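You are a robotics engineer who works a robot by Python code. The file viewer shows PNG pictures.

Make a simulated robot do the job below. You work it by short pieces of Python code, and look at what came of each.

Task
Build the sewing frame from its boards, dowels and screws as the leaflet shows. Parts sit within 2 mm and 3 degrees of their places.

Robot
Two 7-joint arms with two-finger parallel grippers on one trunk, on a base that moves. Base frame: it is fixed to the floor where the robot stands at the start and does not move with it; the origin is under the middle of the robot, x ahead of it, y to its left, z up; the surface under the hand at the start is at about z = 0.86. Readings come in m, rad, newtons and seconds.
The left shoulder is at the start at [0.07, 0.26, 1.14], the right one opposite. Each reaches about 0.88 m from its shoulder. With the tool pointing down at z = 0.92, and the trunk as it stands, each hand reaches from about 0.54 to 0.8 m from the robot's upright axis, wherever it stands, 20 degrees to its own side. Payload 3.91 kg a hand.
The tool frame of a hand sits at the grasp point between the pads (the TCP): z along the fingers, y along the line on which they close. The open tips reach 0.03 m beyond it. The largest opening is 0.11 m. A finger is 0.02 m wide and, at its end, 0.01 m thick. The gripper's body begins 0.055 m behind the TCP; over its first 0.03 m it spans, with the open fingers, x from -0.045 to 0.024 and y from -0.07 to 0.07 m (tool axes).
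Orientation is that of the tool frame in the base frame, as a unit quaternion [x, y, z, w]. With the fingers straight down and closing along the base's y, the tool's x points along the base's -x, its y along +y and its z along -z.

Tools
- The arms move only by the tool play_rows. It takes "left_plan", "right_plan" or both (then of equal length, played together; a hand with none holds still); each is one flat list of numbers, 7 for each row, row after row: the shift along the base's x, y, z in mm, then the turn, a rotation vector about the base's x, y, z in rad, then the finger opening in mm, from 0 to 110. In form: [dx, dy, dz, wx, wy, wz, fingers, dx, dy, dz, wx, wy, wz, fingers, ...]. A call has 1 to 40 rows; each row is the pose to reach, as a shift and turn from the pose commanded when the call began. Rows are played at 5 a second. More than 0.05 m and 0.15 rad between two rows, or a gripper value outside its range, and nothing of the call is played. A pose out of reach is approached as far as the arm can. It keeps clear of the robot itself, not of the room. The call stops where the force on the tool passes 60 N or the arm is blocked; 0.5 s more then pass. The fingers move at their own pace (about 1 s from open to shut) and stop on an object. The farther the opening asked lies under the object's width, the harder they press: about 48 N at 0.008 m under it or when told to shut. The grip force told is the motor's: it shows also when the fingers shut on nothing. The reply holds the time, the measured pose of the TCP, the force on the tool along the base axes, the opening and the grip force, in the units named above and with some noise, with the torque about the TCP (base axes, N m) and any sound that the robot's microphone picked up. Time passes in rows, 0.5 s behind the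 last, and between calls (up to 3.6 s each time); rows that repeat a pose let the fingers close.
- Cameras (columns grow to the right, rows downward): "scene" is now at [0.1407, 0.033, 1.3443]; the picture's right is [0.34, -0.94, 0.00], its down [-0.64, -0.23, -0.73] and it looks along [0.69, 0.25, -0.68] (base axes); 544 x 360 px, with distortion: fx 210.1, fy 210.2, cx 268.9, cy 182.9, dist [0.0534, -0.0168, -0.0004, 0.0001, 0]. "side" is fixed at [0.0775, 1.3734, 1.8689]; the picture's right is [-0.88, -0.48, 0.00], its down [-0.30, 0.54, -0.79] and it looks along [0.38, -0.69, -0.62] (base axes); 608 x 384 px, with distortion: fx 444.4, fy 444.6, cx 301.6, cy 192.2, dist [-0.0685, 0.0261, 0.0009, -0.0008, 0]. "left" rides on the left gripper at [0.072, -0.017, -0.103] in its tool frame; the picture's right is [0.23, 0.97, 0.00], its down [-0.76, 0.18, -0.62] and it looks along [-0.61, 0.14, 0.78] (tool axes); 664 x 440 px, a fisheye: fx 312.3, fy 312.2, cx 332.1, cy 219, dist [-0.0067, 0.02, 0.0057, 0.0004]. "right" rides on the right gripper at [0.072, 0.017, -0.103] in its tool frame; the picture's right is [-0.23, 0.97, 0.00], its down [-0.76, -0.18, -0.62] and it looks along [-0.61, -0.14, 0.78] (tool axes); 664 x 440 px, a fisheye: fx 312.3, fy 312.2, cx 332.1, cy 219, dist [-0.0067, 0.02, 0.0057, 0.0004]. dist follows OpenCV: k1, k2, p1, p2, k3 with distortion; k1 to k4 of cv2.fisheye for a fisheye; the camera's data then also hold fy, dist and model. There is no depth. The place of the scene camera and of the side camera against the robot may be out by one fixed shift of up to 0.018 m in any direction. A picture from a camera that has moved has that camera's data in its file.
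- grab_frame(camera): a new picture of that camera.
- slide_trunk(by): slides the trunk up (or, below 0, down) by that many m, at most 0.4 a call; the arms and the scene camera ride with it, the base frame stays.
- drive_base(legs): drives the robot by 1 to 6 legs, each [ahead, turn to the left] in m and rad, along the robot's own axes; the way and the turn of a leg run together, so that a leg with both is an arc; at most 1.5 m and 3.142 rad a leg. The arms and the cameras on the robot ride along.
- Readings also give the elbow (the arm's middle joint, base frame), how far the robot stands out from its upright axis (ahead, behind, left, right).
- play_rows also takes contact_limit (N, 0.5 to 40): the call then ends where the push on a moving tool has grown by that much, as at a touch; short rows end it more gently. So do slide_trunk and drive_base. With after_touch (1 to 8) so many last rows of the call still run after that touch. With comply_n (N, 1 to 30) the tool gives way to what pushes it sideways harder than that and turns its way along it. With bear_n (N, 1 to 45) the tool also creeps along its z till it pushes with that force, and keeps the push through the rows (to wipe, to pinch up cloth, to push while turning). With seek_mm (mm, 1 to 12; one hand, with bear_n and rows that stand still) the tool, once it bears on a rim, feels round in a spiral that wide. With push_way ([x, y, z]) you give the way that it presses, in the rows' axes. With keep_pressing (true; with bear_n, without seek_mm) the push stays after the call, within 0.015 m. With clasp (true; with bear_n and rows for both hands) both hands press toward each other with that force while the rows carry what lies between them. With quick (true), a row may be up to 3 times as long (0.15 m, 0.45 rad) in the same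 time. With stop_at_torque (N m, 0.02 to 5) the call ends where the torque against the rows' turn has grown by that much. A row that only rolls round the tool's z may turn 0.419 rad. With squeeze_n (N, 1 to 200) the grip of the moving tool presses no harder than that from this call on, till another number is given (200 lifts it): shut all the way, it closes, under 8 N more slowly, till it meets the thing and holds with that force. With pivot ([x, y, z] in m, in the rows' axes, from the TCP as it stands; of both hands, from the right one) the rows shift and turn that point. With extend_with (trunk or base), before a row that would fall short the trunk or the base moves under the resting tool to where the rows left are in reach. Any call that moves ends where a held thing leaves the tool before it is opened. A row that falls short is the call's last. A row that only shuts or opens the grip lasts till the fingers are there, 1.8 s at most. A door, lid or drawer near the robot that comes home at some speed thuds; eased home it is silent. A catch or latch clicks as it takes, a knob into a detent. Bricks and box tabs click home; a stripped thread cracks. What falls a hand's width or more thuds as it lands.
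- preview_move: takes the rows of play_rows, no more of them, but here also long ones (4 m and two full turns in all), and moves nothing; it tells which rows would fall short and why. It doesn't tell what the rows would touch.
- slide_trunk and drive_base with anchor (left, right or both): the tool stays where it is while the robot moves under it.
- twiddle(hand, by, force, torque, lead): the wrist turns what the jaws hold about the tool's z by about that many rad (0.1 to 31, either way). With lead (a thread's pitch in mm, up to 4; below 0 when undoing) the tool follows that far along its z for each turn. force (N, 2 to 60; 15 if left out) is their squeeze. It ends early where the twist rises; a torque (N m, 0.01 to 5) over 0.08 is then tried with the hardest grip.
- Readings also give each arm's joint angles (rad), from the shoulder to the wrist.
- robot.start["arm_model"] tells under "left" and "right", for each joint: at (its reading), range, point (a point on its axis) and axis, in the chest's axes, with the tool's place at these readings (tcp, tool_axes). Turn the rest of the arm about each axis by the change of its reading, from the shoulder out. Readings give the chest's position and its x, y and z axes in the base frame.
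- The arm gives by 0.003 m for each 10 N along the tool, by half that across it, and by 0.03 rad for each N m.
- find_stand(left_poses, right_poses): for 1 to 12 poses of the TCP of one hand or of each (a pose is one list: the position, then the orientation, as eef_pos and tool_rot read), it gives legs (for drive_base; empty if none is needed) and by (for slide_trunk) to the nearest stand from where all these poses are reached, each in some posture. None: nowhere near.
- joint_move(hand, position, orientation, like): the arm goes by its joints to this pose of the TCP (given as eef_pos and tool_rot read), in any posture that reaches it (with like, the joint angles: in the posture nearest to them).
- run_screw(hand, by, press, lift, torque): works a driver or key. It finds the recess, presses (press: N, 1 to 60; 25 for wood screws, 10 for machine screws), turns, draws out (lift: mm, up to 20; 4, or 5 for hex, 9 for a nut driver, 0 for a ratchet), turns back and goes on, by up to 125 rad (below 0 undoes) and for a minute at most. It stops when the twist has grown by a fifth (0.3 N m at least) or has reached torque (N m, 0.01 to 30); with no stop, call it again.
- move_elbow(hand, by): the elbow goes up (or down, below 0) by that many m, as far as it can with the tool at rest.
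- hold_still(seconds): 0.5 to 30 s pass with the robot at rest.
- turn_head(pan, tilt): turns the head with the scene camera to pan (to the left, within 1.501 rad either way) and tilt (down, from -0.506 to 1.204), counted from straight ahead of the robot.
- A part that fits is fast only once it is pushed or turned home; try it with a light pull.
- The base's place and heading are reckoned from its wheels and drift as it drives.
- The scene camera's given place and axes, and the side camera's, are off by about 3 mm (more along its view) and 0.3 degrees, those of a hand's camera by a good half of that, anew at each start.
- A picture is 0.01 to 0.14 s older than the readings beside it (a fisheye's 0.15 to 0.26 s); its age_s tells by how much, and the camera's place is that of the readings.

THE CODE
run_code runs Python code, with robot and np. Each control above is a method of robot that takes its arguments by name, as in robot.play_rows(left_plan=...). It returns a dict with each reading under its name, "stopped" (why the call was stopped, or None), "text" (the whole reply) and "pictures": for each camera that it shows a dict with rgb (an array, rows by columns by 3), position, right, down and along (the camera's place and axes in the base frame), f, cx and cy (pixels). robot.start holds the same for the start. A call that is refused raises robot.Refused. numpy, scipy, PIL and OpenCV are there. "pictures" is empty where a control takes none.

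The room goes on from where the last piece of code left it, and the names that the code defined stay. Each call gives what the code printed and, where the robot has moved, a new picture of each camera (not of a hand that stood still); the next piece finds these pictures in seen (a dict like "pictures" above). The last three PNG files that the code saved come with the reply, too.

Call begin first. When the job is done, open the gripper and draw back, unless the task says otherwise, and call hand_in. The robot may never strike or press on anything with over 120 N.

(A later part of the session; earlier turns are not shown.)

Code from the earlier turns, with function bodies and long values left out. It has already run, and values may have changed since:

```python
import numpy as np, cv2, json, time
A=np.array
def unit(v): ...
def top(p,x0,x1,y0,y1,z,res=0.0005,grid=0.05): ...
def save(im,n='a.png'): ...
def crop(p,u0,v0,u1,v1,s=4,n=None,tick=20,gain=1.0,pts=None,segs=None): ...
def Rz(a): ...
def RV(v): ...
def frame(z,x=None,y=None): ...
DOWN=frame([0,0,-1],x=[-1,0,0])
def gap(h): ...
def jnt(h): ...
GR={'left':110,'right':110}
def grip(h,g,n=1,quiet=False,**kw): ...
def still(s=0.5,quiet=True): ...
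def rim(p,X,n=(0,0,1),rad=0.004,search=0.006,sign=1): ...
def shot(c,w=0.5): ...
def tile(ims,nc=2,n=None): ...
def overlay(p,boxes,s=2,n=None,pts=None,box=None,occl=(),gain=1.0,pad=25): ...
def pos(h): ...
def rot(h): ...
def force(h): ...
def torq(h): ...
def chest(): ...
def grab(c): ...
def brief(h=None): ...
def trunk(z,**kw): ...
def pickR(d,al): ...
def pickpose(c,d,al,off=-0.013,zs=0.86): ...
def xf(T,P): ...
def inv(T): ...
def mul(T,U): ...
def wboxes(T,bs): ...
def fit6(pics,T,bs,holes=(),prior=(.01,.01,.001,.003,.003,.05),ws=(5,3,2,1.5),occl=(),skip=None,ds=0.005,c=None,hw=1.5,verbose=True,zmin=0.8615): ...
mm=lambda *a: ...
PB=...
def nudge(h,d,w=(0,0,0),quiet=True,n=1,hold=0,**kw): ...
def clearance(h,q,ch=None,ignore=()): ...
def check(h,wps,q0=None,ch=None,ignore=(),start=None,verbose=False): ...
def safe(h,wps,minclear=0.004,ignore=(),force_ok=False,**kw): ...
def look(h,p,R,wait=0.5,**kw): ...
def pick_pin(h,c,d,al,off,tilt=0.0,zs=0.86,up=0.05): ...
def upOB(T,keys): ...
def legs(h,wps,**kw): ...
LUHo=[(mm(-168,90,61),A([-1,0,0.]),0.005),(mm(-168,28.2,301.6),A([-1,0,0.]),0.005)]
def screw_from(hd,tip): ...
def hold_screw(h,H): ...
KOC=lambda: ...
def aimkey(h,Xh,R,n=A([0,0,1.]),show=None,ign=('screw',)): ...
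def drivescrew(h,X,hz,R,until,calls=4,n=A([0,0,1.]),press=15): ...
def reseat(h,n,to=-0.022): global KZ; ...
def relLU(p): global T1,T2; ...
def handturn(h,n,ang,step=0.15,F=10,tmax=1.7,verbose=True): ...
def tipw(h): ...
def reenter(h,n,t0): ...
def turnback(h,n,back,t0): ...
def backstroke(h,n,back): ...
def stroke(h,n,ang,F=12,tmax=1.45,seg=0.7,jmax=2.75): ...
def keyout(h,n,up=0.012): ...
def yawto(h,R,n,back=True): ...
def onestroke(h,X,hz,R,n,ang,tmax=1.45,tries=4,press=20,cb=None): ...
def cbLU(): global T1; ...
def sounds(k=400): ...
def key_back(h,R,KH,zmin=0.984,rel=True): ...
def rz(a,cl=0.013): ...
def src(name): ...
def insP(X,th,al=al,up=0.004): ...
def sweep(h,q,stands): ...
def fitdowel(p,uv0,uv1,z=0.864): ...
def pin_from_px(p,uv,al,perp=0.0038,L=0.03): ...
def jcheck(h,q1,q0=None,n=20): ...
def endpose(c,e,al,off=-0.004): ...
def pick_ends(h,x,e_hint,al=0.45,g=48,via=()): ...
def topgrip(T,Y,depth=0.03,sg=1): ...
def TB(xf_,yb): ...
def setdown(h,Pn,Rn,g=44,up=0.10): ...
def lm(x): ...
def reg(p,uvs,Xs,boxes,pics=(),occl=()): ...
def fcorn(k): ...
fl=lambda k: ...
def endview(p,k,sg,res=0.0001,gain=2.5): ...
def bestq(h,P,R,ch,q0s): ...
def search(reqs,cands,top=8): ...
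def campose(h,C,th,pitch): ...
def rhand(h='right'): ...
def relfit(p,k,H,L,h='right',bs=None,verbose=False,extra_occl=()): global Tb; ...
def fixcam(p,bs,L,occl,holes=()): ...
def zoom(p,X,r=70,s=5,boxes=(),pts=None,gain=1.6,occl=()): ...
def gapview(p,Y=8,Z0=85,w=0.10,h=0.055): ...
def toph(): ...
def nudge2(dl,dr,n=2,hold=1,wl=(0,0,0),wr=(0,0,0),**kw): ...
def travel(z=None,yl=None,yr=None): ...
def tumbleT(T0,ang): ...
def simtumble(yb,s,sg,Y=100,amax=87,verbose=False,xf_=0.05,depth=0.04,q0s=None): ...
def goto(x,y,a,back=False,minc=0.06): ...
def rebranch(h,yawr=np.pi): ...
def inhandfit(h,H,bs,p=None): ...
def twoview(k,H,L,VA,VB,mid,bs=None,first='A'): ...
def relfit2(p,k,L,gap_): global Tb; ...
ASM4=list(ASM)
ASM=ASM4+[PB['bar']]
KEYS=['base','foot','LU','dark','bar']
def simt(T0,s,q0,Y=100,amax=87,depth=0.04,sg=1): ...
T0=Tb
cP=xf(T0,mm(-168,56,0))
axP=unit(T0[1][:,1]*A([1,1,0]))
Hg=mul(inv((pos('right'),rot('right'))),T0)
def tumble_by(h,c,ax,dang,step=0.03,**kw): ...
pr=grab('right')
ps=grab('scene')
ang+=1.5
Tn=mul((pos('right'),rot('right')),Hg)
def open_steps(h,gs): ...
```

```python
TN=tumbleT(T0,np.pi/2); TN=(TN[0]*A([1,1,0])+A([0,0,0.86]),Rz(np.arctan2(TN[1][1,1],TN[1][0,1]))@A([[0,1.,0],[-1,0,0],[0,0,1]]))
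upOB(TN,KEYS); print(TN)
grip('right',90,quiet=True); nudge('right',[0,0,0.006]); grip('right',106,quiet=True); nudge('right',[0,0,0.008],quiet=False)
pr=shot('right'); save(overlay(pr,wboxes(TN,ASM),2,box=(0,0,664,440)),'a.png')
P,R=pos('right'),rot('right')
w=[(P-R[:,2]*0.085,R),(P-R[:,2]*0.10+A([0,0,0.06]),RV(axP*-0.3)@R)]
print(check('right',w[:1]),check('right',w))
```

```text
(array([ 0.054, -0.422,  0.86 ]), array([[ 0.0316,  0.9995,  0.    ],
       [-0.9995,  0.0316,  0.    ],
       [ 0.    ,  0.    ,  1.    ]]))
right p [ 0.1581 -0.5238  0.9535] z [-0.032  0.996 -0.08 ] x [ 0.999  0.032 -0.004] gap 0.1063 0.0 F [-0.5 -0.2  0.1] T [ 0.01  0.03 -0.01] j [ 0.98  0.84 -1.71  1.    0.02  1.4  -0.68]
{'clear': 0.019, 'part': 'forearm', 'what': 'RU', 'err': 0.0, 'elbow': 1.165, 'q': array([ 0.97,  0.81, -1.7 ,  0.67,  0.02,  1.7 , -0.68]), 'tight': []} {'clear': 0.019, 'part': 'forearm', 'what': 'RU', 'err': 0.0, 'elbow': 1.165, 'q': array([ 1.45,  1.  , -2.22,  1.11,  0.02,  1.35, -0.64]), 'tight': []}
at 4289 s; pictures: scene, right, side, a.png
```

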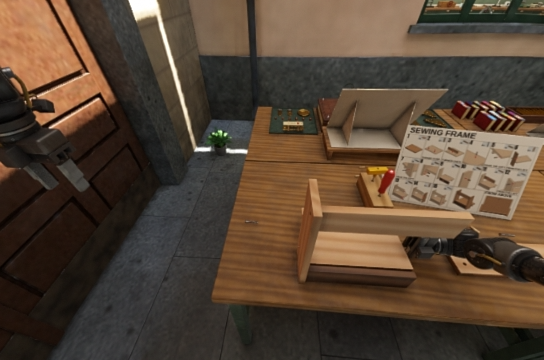

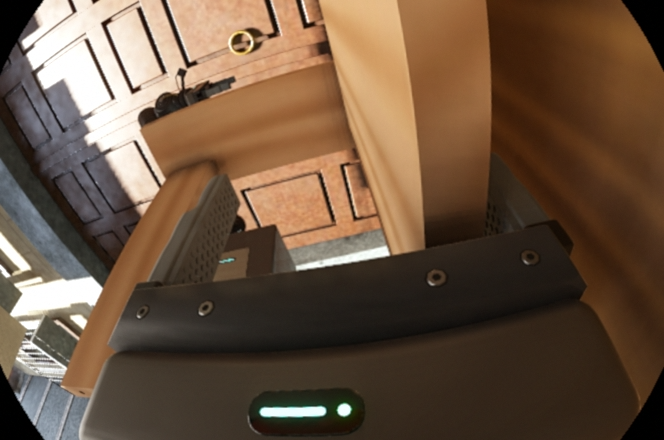

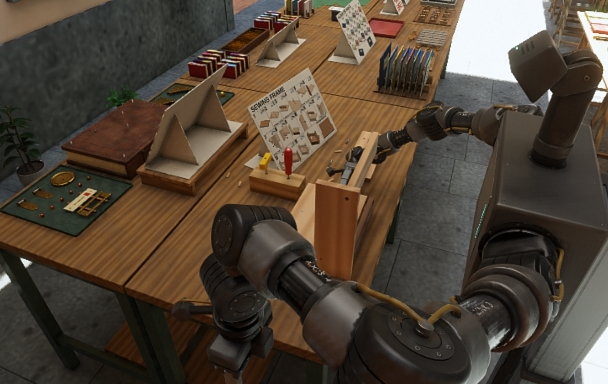

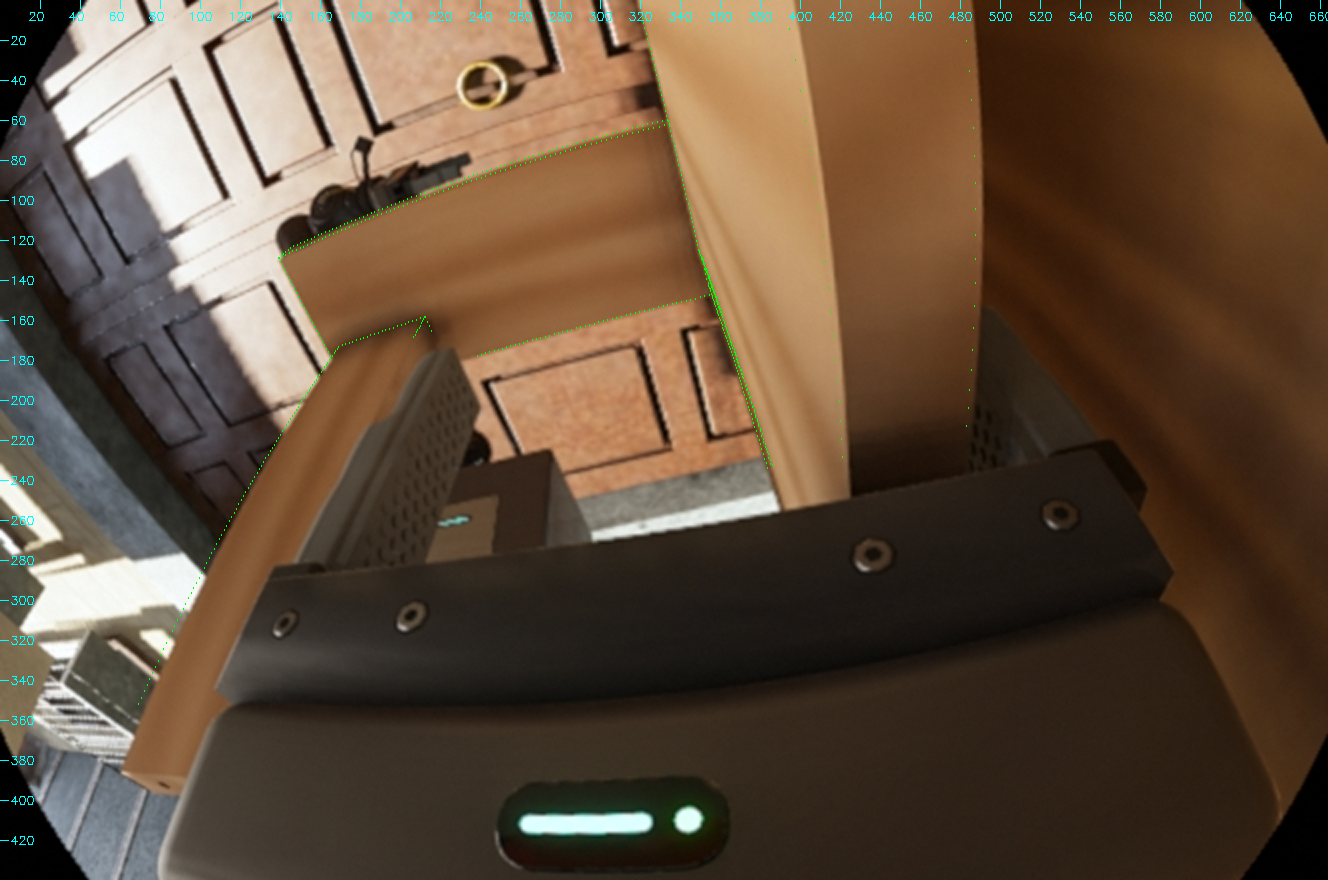

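```python
safe('right',w[:1]); safe('right',w[1:])
GR['right']=70
w=[(A([0.16,-0.66,1.12]),RV(axP*-0.8)@R),(A([0.16,-0.66,1.26]),Rz(np.pi)@DOWN)]
print(check('right',w))
legs('right',w); brief('right')
for n in ['screw_from','pick_pin','hold_screw','top','inhand_pin','alignR','insP','push_in','release_back','tgtT','via_hole']:
    src(n)
```

```text
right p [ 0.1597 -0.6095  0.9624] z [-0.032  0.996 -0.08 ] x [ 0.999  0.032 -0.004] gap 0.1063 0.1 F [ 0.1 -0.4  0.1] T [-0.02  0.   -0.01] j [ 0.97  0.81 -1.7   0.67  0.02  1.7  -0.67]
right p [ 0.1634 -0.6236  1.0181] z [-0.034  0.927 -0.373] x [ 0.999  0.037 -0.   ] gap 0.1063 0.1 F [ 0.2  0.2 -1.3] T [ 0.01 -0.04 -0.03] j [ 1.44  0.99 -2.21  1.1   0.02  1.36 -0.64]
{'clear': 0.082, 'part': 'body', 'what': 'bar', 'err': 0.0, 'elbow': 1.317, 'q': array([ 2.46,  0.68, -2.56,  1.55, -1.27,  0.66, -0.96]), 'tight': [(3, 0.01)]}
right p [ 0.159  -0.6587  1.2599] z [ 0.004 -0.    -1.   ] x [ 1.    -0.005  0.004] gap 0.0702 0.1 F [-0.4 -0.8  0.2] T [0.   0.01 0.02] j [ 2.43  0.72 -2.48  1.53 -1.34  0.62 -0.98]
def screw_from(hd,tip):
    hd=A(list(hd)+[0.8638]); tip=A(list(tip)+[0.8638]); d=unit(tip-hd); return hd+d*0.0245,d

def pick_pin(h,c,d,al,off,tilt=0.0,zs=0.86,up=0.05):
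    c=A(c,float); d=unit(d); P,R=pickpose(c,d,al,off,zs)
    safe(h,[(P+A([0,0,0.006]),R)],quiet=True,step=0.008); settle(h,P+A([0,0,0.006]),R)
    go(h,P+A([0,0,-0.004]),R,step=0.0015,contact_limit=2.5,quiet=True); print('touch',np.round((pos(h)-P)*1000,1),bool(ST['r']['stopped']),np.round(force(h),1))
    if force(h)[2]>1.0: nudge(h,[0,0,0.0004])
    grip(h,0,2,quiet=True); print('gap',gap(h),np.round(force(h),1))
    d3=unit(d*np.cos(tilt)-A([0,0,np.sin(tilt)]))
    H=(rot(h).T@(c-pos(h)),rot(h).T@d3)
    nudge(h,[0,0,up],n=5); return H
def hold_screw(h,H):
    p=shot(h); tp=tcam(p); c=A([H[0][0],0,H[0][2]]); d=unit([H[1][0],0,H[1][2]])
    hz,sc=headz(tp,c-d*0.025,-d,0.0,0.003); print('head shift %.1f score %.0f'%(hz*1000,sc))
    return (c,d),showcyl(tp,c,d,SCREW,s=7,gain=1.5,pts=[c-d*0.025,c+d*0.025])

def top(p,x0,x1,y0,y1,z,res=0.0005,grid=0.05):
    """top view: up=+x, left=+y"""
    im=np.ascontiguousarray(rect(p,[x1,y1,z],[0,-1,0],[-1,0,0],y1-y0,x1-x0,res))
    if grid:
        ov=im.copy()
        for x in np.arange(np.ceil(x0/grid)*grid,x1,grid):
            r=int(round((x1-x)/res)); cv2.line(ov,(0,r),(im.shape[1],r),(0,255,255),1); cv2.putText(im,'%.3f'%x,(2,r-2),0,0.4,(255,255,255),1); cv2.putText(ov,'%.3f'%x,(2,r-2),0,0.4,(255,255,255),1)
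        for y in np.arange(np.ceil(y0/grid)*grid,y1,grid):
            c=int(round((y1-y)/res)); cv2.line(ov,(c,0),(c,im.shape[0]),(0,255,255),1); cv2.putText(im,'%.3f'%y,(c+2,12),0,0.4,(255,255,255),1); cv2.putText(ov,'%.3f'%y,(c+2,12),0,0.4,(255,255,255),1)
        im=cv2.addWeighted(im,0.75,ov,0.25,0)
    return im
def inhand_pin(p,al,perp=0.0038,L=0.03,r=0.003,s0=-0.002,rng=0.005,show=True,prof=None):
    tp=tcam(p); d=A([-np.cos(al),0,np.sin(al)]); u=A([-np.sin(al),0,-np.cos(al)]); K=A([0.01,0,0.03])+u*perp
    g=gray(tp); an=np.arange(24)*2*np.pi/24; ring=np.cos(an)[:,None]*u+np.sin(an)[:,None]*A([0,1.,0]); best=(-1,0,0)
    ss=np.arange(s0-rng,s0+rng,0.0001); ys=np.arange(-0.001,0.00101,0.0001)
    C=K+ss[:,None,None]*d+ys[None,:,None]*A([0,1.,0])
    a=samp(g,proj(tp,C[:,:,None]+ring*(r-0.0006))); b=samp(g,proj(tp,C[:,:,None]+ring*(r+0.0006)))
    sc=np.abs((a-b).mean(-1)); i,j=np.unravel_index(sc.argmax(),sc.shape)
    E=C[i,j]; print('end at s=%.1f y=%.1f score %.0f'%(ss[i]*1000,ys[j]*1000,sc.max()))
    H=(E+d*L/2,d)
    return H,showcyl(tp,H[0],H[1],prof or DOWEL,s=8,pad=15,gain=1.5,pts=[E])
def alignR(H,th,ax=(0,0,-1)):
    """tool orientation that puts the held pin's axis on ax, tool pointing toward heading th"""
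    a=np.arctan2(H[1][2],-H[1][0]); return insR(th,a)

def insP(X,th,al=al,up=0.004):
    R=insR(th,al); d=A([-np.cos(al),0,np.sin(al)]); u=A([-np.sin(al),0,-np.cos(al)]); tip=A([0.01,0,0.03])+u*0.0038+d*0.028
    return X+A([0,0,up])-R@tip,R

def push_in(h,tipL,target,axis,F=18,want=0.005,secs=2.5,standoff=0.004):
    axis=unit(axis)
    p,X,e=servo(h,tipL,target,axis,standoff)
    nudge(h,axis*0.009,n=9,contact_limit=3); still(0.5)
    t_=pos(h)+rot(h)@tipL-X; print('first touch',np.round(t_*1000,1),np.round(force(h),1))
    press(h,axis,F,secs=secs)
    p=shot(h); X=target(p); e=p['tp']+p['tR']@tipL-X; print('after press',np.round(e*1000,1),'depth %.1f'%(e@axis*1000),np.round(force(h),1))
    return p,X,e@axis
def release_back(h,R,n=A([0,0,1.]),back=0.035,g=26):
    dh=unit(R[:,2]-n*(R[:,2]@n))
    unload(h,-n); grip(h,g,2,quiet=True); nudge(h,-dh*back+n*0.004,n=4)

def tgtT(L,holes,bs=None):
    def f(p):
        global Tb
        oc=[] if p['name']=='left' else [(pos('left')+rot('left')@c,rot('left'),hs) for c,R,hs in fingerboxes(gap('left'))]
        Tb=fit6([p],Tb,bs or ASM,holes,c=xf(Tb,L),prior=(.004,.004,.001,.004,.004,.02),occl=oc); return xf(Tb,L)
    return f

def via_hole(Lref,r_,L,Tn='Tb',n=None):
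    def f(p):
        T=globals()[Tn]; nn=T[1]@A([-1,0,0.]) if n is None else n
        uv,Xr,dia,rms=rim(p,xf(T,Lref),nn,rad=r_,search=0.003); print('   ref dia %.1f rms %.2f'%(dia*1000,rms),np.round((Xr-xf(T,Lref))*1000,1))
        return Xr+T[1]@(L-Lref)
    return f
at 4294 s; pictures: scene, right, side
```

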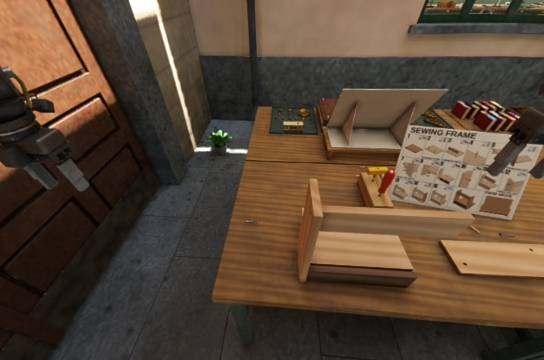

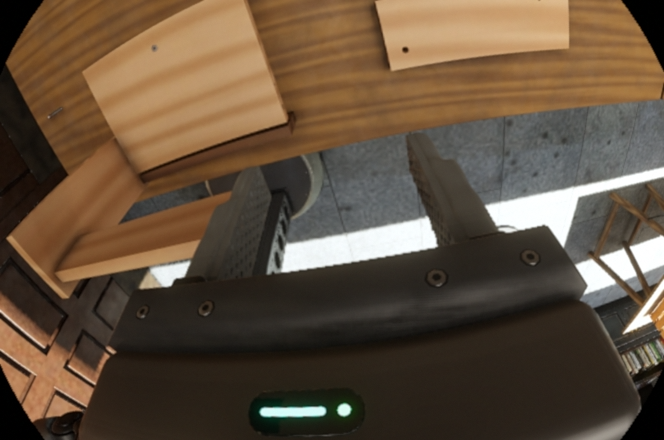

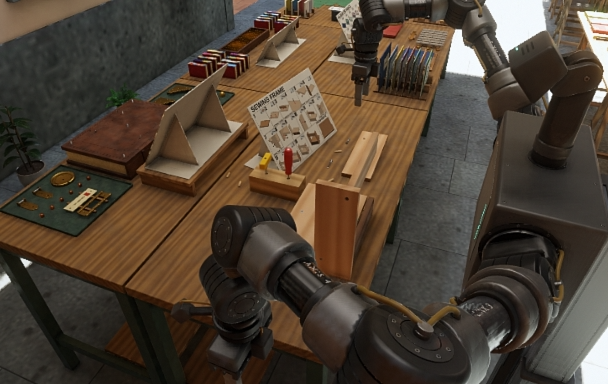

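```python
for n in ['pickpose','drivescrew','onestroke','stroke','aimkey','findhead','headz','keyout','yawto','screwon','untwist']:
    src(n)
al15=np.deg2rad(15)
c,d=A([0.26,-0.08,0.8638]),A([0,-1.,0])
P,R=pickpose(c,d,al15,-0.019,0.86)
w=[(A([0.2,0.05,1.2]),Rz(0.8)@rot('left')),(P+A([0,0,0.2]),R),(P+A([0,0,0.07]),R)]
print(check('left',w))
```

```text
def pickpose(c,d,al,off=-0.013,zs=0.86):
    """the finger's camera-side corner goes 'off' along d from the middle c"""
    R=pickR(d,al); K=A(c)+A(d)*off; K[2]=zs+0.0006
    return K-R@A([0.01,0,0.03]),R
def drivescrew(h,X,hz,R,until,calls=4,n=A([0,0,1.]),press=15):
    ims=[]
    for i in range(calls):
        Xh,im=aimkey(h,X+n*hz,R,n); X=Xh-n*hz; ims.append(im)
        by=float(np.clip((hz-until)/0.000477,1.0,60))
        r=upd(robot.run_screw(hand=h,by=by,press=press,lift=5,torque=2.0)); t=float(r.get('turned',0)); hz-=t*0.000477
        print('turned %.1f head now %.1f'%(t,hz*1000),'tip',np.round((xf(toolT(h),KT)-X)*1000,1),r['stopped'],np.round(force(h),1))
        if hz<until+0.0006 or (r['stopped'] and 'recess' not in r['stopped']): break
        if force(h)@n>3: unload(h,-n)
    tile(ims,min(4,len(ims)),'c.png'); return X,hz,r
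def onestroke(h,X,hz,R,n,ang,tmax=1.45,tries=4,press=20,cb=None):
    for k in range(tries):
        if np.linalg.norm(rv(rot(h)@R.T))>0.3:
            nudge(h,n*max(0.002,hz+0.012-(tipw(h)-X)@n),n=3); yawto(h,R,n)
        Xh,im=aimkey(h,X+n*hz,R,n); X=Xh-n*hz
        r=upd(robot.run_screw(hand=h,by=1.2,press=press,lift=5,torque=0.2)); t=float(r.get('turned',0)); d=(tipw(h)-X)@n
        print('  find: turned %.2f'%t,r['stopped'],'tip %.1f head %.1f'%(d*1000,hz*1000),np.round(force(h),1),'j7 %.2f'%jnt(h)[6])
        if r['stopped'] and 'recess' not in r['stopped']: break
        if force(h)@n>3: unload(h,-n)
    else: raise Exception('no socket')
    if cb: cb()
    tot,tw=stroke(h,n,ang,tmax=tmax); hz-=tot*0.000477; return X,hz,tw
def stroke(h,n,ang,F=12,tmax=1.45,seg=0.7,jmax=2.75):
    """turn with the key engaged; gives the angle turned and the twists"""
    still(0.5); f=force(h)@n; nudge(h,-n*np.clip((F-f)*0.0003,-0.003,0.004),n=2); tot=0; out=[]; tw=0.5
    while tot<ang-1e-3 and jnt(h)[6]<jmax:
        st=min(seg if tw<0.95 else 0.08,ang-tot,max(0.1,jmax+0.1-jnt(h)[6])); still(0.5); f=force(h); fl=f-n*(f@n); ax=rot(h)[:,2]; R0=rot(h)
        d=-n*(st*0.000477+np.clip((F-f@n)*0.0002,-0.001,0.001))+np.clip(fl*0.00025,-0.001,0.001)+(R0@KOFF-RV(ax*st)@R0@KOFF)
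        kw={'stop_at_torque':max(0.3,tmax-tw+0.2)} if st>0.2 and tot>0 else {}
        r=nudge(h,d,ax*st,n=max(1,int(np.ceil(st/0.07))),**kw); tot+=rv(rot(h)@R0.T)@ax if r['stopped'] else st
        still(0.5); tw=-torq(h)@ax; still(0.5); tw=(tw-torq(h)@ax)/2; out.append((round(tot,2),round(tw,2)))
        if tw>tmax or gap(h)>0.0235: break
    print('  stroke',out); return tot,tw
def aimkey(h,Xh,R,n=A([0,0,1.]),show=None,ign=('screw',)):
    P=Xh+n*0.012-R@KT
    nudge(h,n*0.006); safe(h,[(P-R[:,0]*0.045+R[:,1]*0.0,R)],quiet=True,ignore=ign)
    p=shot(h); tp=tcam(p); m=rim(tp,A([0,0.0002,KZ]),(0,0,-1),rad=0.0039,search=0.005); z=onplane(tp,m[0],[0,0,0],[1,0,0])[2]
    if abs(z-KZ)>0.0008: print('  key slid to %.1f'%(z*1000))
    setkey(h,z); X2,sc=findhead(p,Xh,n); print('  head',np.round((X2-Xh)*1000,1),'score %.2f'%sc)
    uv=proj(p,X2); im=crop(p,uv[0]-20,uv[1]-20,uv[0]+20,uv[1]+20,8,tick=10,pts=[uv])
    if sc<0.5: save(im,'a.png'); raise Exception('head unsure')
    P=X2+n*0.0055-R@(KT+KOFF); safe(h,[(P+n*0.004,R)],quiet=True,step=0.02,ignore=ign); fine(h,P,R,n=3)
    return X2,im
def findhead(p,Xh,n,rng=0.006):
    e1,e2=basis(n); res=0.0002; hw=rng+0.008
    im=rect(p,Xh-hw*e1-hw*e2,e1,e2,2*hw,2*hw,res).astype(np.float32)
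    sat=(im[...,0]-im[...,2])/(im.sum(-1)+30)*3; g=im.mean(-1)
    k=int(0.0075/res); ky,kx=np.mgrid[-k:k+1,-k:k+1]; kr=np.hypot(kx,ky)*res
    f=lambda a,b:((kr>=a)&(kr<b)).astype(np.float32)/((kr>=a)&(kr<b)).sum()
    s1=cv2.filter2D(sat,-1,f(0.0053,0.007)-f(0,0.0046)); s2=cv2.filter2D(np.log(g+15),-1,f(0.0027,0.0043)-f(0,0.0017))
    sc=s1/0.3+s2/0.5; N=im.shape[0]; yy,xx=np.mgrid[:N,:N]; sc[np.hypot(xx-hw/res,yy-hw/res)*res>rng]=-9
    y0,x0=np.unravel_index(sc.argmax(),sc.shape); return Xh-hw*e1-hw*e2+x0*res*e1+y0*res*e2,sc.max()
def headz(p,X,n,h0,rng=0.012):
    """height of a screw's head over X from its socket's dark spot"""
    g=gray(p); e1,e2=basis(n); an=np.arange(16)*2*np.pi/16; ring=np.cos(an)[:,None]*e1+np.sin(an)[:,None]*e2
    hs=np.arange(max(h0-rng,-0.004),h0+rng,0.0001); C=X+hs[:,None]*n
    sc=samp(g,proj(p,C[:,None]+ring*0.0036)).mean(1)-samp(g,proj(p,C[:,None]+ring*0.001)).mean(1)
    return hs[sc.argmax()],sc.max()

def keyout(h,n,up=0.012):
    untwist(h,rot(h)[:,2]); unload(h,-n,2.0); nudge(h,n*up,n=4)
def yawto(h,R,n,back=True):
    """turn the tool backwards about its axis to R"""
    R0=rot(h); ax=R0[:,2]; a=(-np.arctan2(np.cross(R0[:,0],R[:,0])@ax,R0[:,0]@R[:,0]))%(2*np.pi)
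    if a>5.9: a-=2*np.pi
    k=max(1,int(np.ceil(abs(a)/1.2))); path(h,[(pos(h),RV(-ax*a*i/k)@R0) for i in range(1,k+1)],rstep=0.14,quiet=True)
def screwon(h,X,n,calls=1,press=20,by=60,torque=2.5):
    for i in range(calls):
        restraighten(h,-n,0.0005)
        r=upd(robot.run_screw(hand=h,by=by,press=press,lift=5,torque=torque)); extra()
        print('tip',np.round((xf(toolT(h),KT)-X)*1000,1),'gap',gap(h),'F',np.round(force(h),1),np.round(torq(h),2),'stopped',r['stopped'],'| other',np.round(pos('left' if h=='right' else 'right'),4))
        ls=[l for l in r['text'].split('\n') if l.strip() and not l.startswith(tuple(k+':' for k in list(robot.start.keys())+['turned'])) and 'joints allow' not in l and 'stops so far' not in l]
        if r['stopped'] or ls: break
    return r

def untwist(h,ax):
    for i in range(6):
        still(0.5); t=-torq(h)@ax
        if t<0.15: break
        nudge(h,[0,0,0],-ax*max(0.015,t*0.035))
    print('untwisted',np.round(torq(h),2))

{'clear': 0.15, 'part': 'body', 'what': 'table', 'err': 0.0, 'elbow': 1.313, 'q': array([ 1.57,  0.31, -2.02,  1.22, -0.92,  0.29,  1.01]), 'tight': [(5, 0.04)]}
at 4294 s; pictures: none, as the robot has not moved
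```

```python
GR['left']=24
legs('left',w); brief('left')
p=shot('left')
save(top(p,0.22,0.30,-0.13,-0.03,0.8638,res=0.000125,grid=0.01),'a.png')
```

```text
left p [ 0.2606 -0.0652  0.9619] z [ 0.001 -0.26  -0.966] x [-0.001  0.966 -0.26 ] gap 0.0235 0.0 F [-0.1  0.2  0.4] T [ 0.    0.01 -0.01] j [ 1.55  0.31 -2.01  1.2  -0.92  0.29  0.99]
at 4301 s; pictures: scene, left, side, a.png
```

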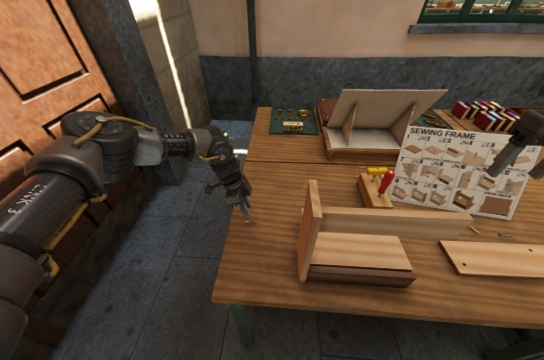

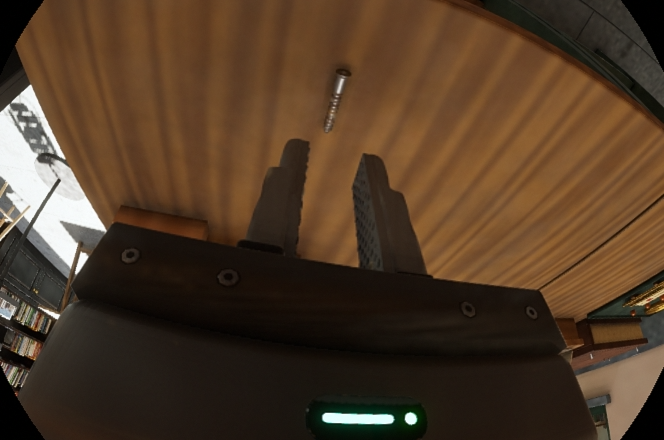

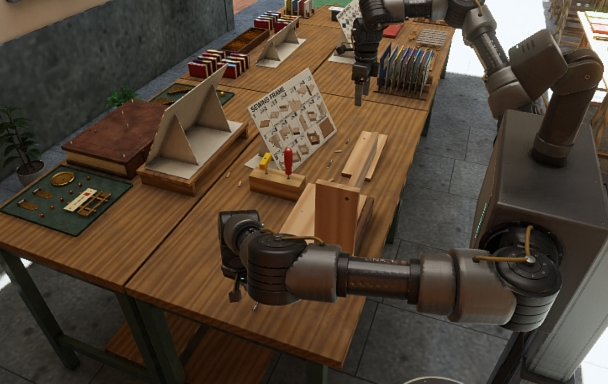

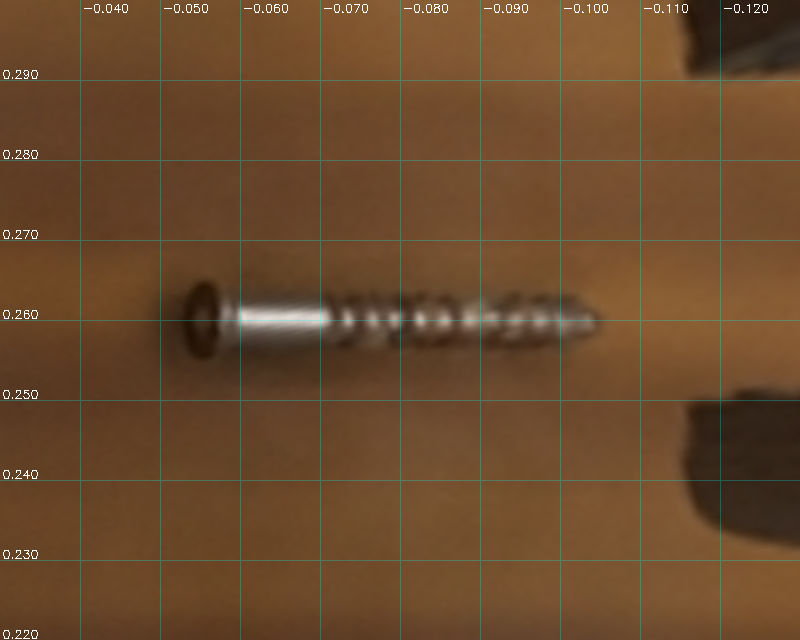

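```python
c,d=screw_from((0.2600,-0.0553),(0.2598,-0.1053))
Hs=pick_pin('left',c,d,al15,-0.019,np.deg2rad(2.6))
Hs,im=hold_screw('left',Hs); save(im,'a.png'); print(Hs, gap('left'))
src('servo'); src('press'); src('unload'); src('fine'); src('fit6'); src('rim')
```

```text
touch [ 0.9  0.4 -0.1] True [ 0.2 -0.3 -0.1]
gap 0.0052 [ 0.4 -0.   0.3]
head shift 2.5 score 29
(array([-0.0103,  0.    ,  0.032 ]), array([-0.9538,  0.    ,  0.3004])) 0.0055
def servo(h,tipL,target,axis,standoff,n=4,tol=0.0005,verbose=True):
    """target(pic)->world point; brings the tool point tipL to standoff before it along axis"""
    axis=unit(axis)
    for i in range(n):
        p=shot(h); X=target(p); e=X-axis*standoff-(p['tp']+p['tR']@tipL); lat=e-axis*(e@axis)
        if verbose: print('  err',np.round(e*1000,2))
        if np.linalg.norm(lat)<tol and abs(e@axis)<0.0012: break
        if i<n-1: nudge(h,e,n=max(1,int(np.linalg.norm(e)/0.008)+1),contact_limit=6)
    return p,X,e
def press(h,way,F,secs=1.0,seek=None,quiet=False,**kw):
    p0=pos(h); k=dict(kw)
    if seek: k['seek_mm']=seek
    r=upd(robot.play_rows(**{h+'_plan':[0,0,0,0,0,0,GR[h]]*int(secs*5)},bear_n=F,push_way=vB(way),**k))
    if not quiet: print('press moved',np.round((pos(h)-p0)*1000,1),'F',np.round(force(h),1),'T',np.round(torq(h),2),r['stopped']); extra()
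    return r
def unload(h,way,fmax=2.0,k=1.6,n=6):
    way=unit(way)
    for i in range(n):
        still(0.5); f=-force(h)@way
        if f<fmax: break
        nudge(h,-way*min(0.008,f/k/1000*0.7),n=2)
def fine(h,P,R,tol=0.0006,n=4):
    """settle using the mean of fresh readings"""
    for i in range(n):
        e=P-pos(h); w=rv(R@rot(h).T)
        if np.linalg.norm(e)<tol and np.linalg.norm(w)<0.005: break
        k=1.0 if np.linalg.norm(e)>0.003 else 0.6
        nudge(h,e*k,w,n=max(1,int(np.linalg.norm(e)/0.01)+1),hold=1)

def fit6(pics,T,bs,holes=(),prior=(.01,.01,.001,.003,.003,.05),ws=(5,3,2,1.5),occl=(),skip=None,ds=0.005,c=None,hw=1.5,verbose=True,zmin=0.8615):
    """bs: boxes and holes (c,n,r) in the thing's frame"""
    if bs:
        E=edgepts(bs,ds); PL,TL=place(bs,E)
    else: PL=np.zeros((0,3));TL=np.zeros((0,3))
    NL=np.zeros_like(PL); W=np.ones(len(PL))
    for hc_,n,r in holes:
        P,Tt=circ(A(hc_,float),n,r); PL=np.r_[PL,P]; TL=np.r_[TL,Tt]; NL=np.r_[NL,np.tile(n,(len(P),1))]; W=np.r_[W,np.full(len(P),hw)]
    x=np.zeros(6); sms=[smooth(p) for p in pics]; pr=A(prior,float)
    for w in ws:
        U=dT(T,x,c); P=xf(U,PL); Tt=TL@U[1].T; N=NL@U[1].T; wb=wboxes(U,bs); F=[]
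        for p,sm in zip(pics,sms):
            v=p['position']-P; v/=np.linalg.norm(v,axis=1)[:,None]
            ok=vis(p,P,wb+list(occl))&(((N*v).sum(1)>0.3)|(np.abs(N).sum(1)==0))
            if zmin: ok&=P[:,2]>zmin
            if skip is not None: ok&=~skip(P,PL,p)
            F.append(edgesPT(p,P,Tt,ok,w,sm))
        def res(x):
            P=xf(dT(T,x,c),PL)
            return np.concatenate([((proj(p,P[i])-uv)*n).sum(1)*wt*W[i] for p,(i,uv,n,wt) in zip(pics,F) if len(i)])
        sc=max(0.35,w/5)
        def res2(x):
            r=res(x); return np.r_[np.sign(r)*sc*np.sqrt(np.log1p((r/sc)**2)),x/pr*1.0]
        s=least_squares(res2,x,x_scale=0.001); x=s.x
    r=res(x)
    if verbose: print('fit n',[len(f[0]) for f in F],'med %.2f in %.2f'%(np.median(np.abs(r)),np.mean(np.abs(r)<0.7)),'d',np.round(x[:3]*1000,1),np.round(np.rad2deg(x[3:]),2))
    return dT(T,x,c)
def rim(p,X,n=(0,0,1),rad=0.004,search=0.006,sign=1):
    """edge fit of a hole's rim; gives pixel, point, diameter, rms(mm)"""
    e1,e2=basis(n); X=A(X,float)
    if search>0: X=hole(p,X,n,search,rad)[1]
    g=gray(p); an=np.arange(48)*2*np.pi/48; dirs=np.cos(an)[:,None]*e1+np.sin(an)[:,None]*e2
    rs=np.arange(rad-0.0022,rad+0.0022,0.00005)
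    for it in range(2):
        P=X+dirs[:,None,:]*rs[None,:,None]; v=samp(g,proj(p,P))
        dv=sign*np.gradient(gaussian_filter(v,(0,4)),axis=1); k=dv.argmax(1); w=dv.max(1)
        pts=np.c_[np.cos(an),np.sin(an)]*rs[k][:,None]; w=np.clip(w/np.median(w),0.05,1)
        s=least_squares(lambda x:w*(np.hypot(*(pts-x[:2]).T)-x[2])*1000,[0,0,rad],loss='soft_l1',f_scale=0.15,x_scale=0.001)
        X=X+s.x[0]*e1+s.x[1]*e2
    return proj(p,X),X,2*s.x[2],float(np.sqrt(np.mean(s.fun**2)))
at 4309 s; pictures: scene, left, side, a.png
```

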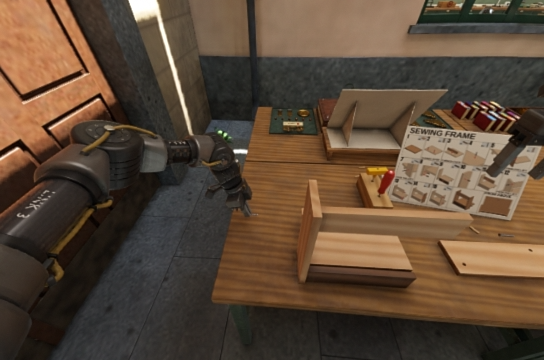

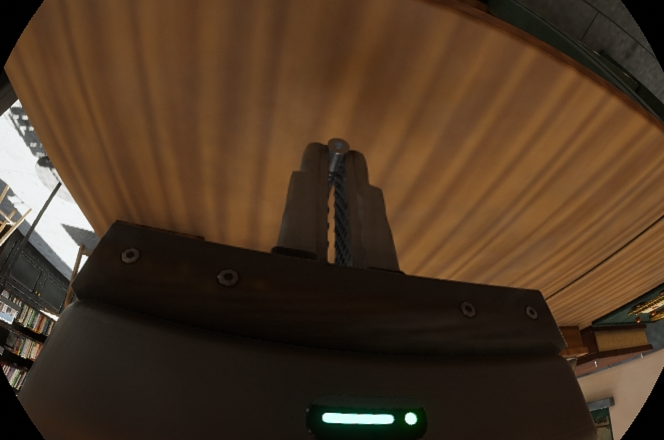

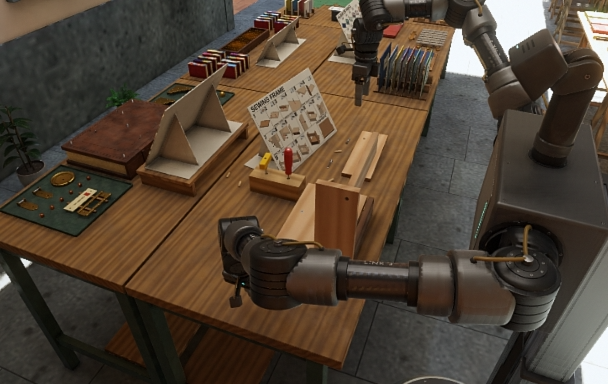

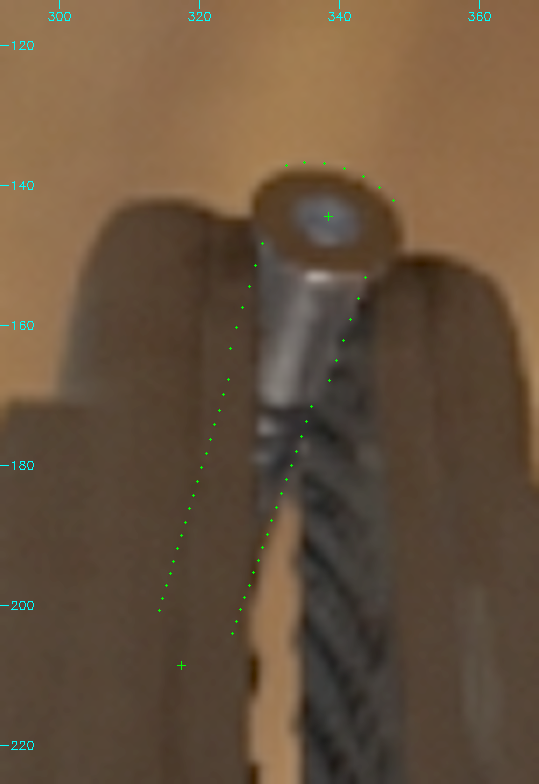

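```python
LSB=mm(-168,28.8,301.8)
def levelR(H,dW):
    a=np.arctan2(H[1][2],-H[1][0]); return pickR(unit(dW),a)
src('pickR')
Rs=levelR(Hs,TN[1][:,0]); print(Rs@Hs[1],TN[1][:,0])
tipL=Hs[0]+Hs[1]*0.025
XS=xf(TN,LSB); nS=-TN[1][:,0]
Pins=XS+nS*0.006-Rs@tipL
nudge('left',[0,0,0.1],n=4)
trunk(1.41)
w=[(A([0.2,-0.12,1.2]),Rs),(Pins+nS*0.01+A([0,0,0.06]),Rs)]
print(check('left',w),check('left',w+[(Pins,Rs)]),check('left',w+[(Pins,Rs),(Pins-nS*0.028,Rs)]))
Rb=frame([0,0,-1],x=TN[1][:,1]); Pb=xf(TN,mm(150+10+6,28.8,328))
w2=[(Pb+A([0,0,0.08]),Rb),(Pb,Rb)]
print(check('right',w2,ignore=('bar',)))
```

```text
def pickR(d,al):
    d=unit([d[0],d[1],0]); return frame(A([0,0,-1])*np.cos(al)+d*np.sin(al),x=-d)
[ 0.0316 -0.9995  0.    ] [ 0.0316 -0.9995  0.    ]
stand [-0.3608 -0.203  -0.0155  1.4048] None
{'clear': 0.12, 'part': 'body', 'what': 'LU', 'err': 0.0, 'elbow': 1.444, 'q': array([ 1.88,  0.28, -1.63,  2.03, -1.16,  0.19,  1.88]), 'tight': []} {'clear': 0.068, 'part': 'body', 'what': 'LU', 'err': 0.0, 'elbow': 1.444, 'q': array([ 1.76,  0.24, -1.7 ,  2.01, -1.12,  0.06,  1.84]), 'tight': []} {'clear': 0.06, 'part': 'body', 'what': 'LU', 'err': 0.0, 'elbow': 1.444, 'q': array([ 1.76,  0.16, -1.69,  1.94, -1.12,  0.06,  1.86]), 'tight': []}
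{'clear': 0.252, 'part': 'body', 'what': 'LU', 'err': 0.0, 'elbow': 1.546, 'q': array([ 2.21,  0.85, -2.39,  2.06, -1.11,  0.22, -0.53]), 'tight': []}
at 4312 s; pictures: scene, right, left, side
```

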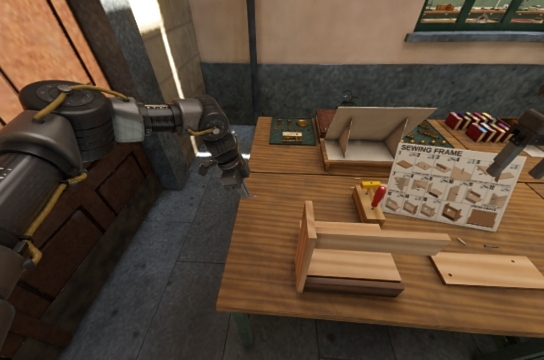

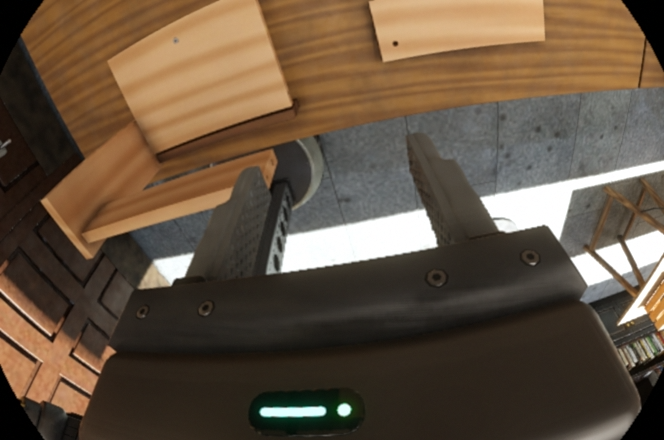

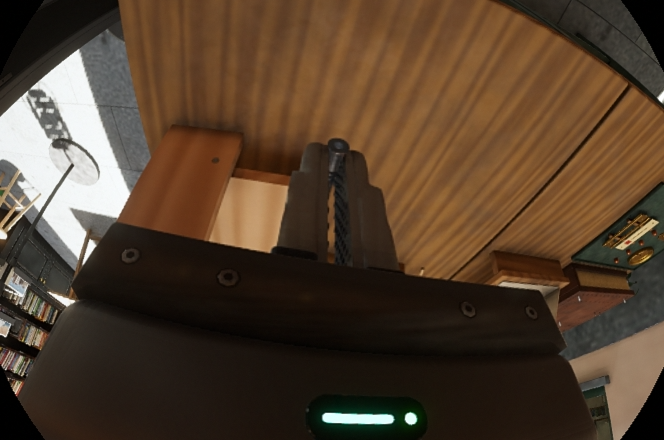

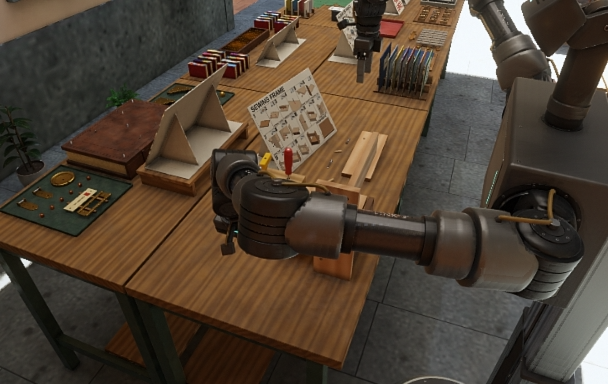

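```python
safe('left',w); GR['right']=0; safe('right',w2[:1])
pl=shot('left'); pr=grab('right')
print(LUHo)
TN=fit6([pl],TN,ASM4,LUHo if False else [(LSB,A([-1,0,0.]),0.0035)],c=xf(TN,LSB),prior=(.006,.006,.001,.003,.003,.03),occl=wboxes(TN,[PB['bar']]))
tile([overlay(pl,wboxes(TN,ASM),2,box=(150,0,520,300),pts=[xf(TN,LSB)]),overlay(pr,wboxes(TN,ASM),2,box=(30,0,400,300))],2,'a.png')
save(zoom(pl,xf(TN,LSB),r=30,s=10,pts=[xf(TN,LSB)]),'b.png')
```

```text
left p [ 0.075  -0.1929  1.2501] z [ 0.009 -0.295 -0.955] x [-0.028  0.955 -0.296] gap 0.0055 47.8 F [-0.6 -0.1  0.7] T [-0.03  0.01  0.  ] j [ 1.88  0.28 -1.63  2.03 -1.17  0.2   1.88]
right p [ 0.0884 -0.5864  1.2677] z [ 0.004 -0.002 -1.   ] x [1.    0.027 0.004] gap 0.0 37.2 F [-0.2 -0.2  0.2] T [ 0.04 -0.01  0.01] j [ 2.38  0.84 -2.34  2.05 -1.24  0.39 -0.54]
[(array([-0.168,  0.09 ,  0.061]), array([-1.,  0.,  0.]), 0.005), (array([-0.168 ,  0.0282,  0.3016]), array([-1.,  0.,  0.]), 0.005)]
fit n [236] med 0.09 in 0.98 d [-1.6 -0.5  0.3] [ 0.05 -0.08 -0.2 ]
at 4316 s; pictures: scene, right, left, side, a.png, b.png
```

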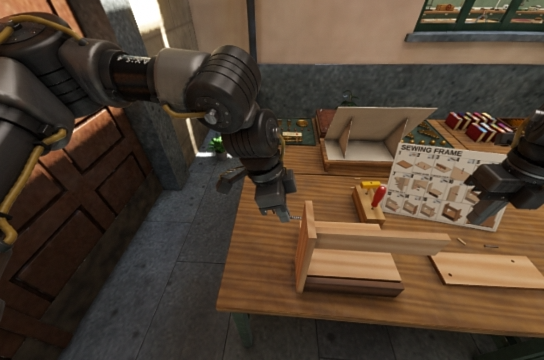

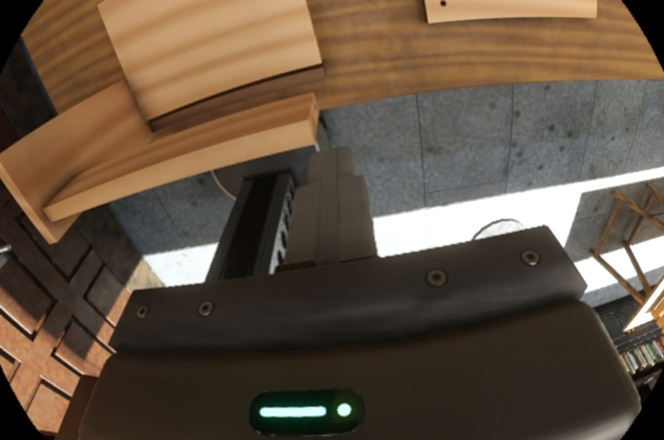

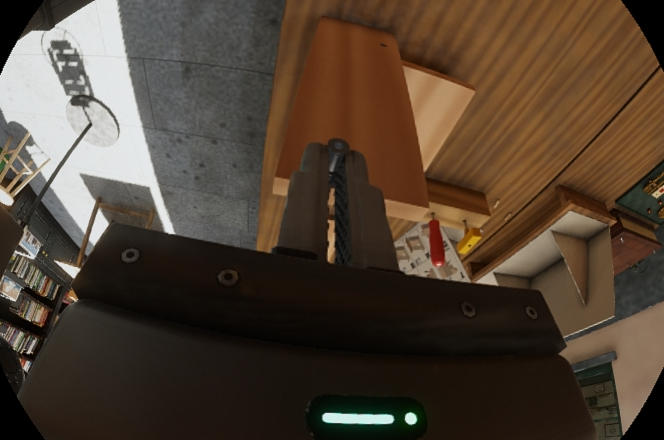

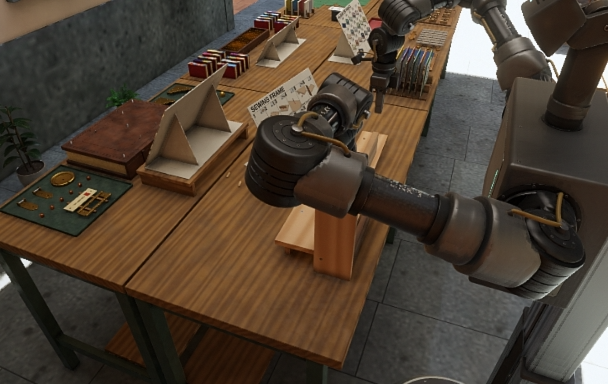

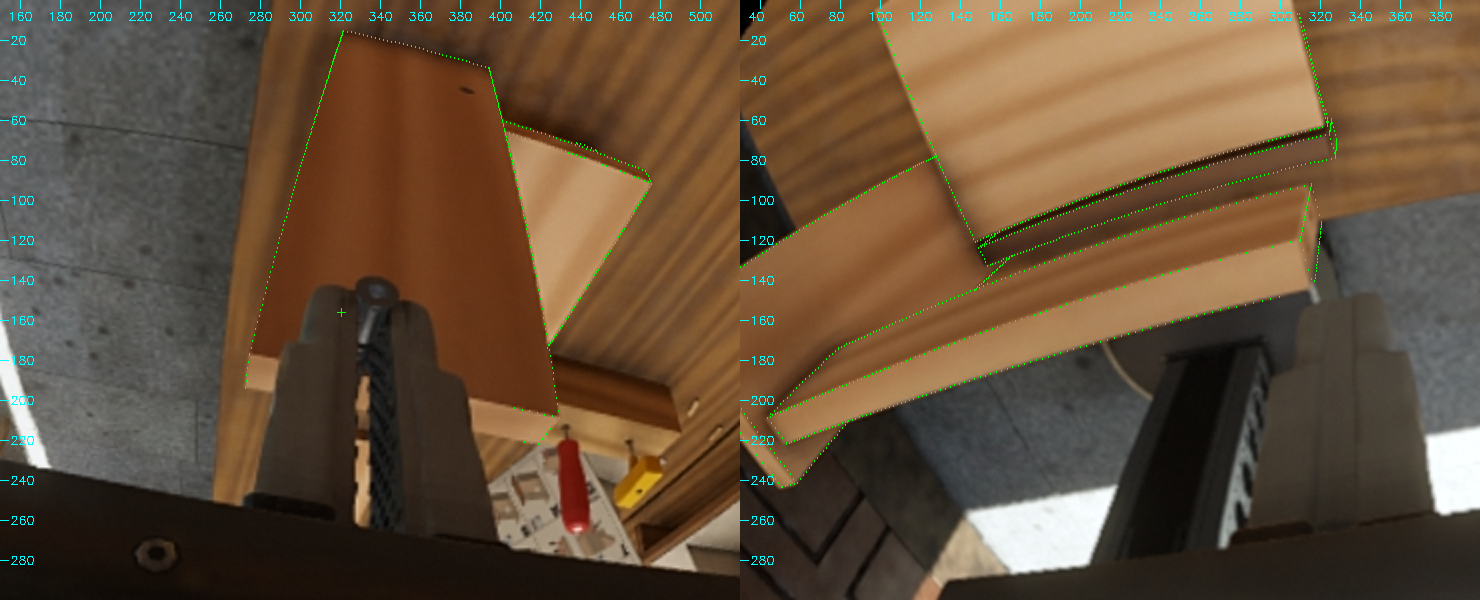

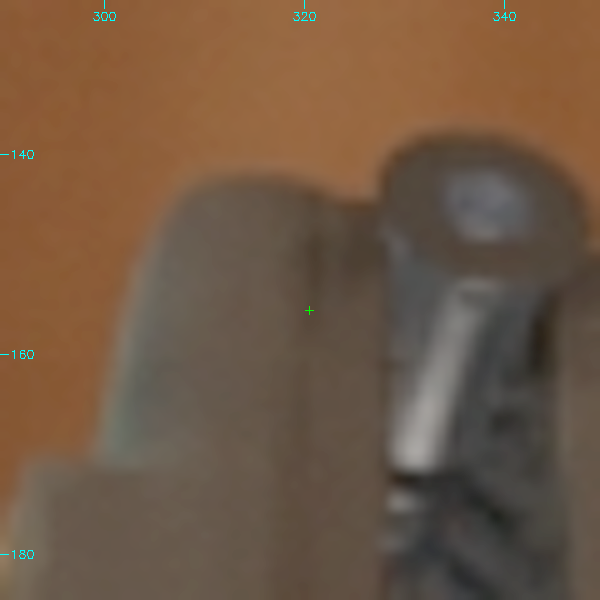

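```python
upOB(TN,KEYS); XS=xf(TN,LSB); nS=-TN[1][:,0]; Rs=levelR(Hs,TN[1][:,0]); Pins=XS+nS*0.006-Rs@tipL
Rb=frame([0,0,-1],x=TN[1][:,1]); Pb=xf(TN,mm(150+10+6,28.8,324))
r=safe('right',[(Pb,Rb)],ignore=('bar',),contact_limit=3); print(r['stopped'])
r=nudge('right',nS*0.009,n=18,contact_limit=1.5); still(0.5); brief('right'); print(r['stopped'],np.round(xf(inv(TN),pos('right'))*1000,1))
out=[]
for dx,dz in ((0.035,0.005),(-0.045,0.005)):
    pl=look('left',Pins+nS*0.006+A([dx,0,dz]),Rs)
    T1=fit6([pl],TN,ASM4,LUHo,c=XS,prior=(.004,.004,.001,.003,.003,.02),occl=wboxes(TN,[PB['bar']]))
    uv,Xr,dia,rms=rim(pl,xf(T1,LUHo[1][0]),nS,rad=0.005,search=0.003); print(np.round(xf(T1,LUHo[1][0]),4),np.round(Xr,4),dia,rms)
    out.append((pl,T1,Xr))
tile([zoom(p,X,r=30,s=10,pts=[X]) for p,T,X in out],2,'b.png')
```

```text
right p [ 0.0856 -0.5882  1.183 ] z [-0.004 -0.002 -1.   ] x [ 1.     0.029 -0.004] gap 0.0 36.6 F [-0.1 -0.2  0.2] T [ 0.01 -0.04 -0.01] j [ 2.12  0.89 -2.26  2.05 -1.21  0.19 -0.54]
None
right p [ 0.0858 -0.581   1.1827] z [-0.004 -0.002 -1.   ] x [ 1.     0.029 -0.004] gap 0.0 37.4 F [-0.  -1.1  0.4] T [ 0.01 -0.    0.05] j [ 2.12  0.88 -2.25  2.07 -1.21  0.19 -0.51]
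stopped in row 17 (right hand): the force on the tool changed by as much as was asked; the commanded pose now lies on the row's line, as far along as the tool got [159.5  29.6 322.6]
fit n [249] med 0.12 in 0.95 d [0.6 0.6 0.1] [ 0.07 -0.04  0.08]
[ 0.0759 -0.2531  1.162 ] [ 0.0764 -0.2531  1.1621] 0.010604935089462543 0.18595163086610594
fit n [256] med 0.11 in 0.97 d [-0.6 -0.4 -0.5] [ 0.03 -0.05  0.09]
[ 0.0746 -0.2541  1.1614] [ 0.0738 -0.2541  1.165 ] 0.010055464897093833 0.8077819213359915
at 4328 s; pictures: scene, right, left, side, b.png
```

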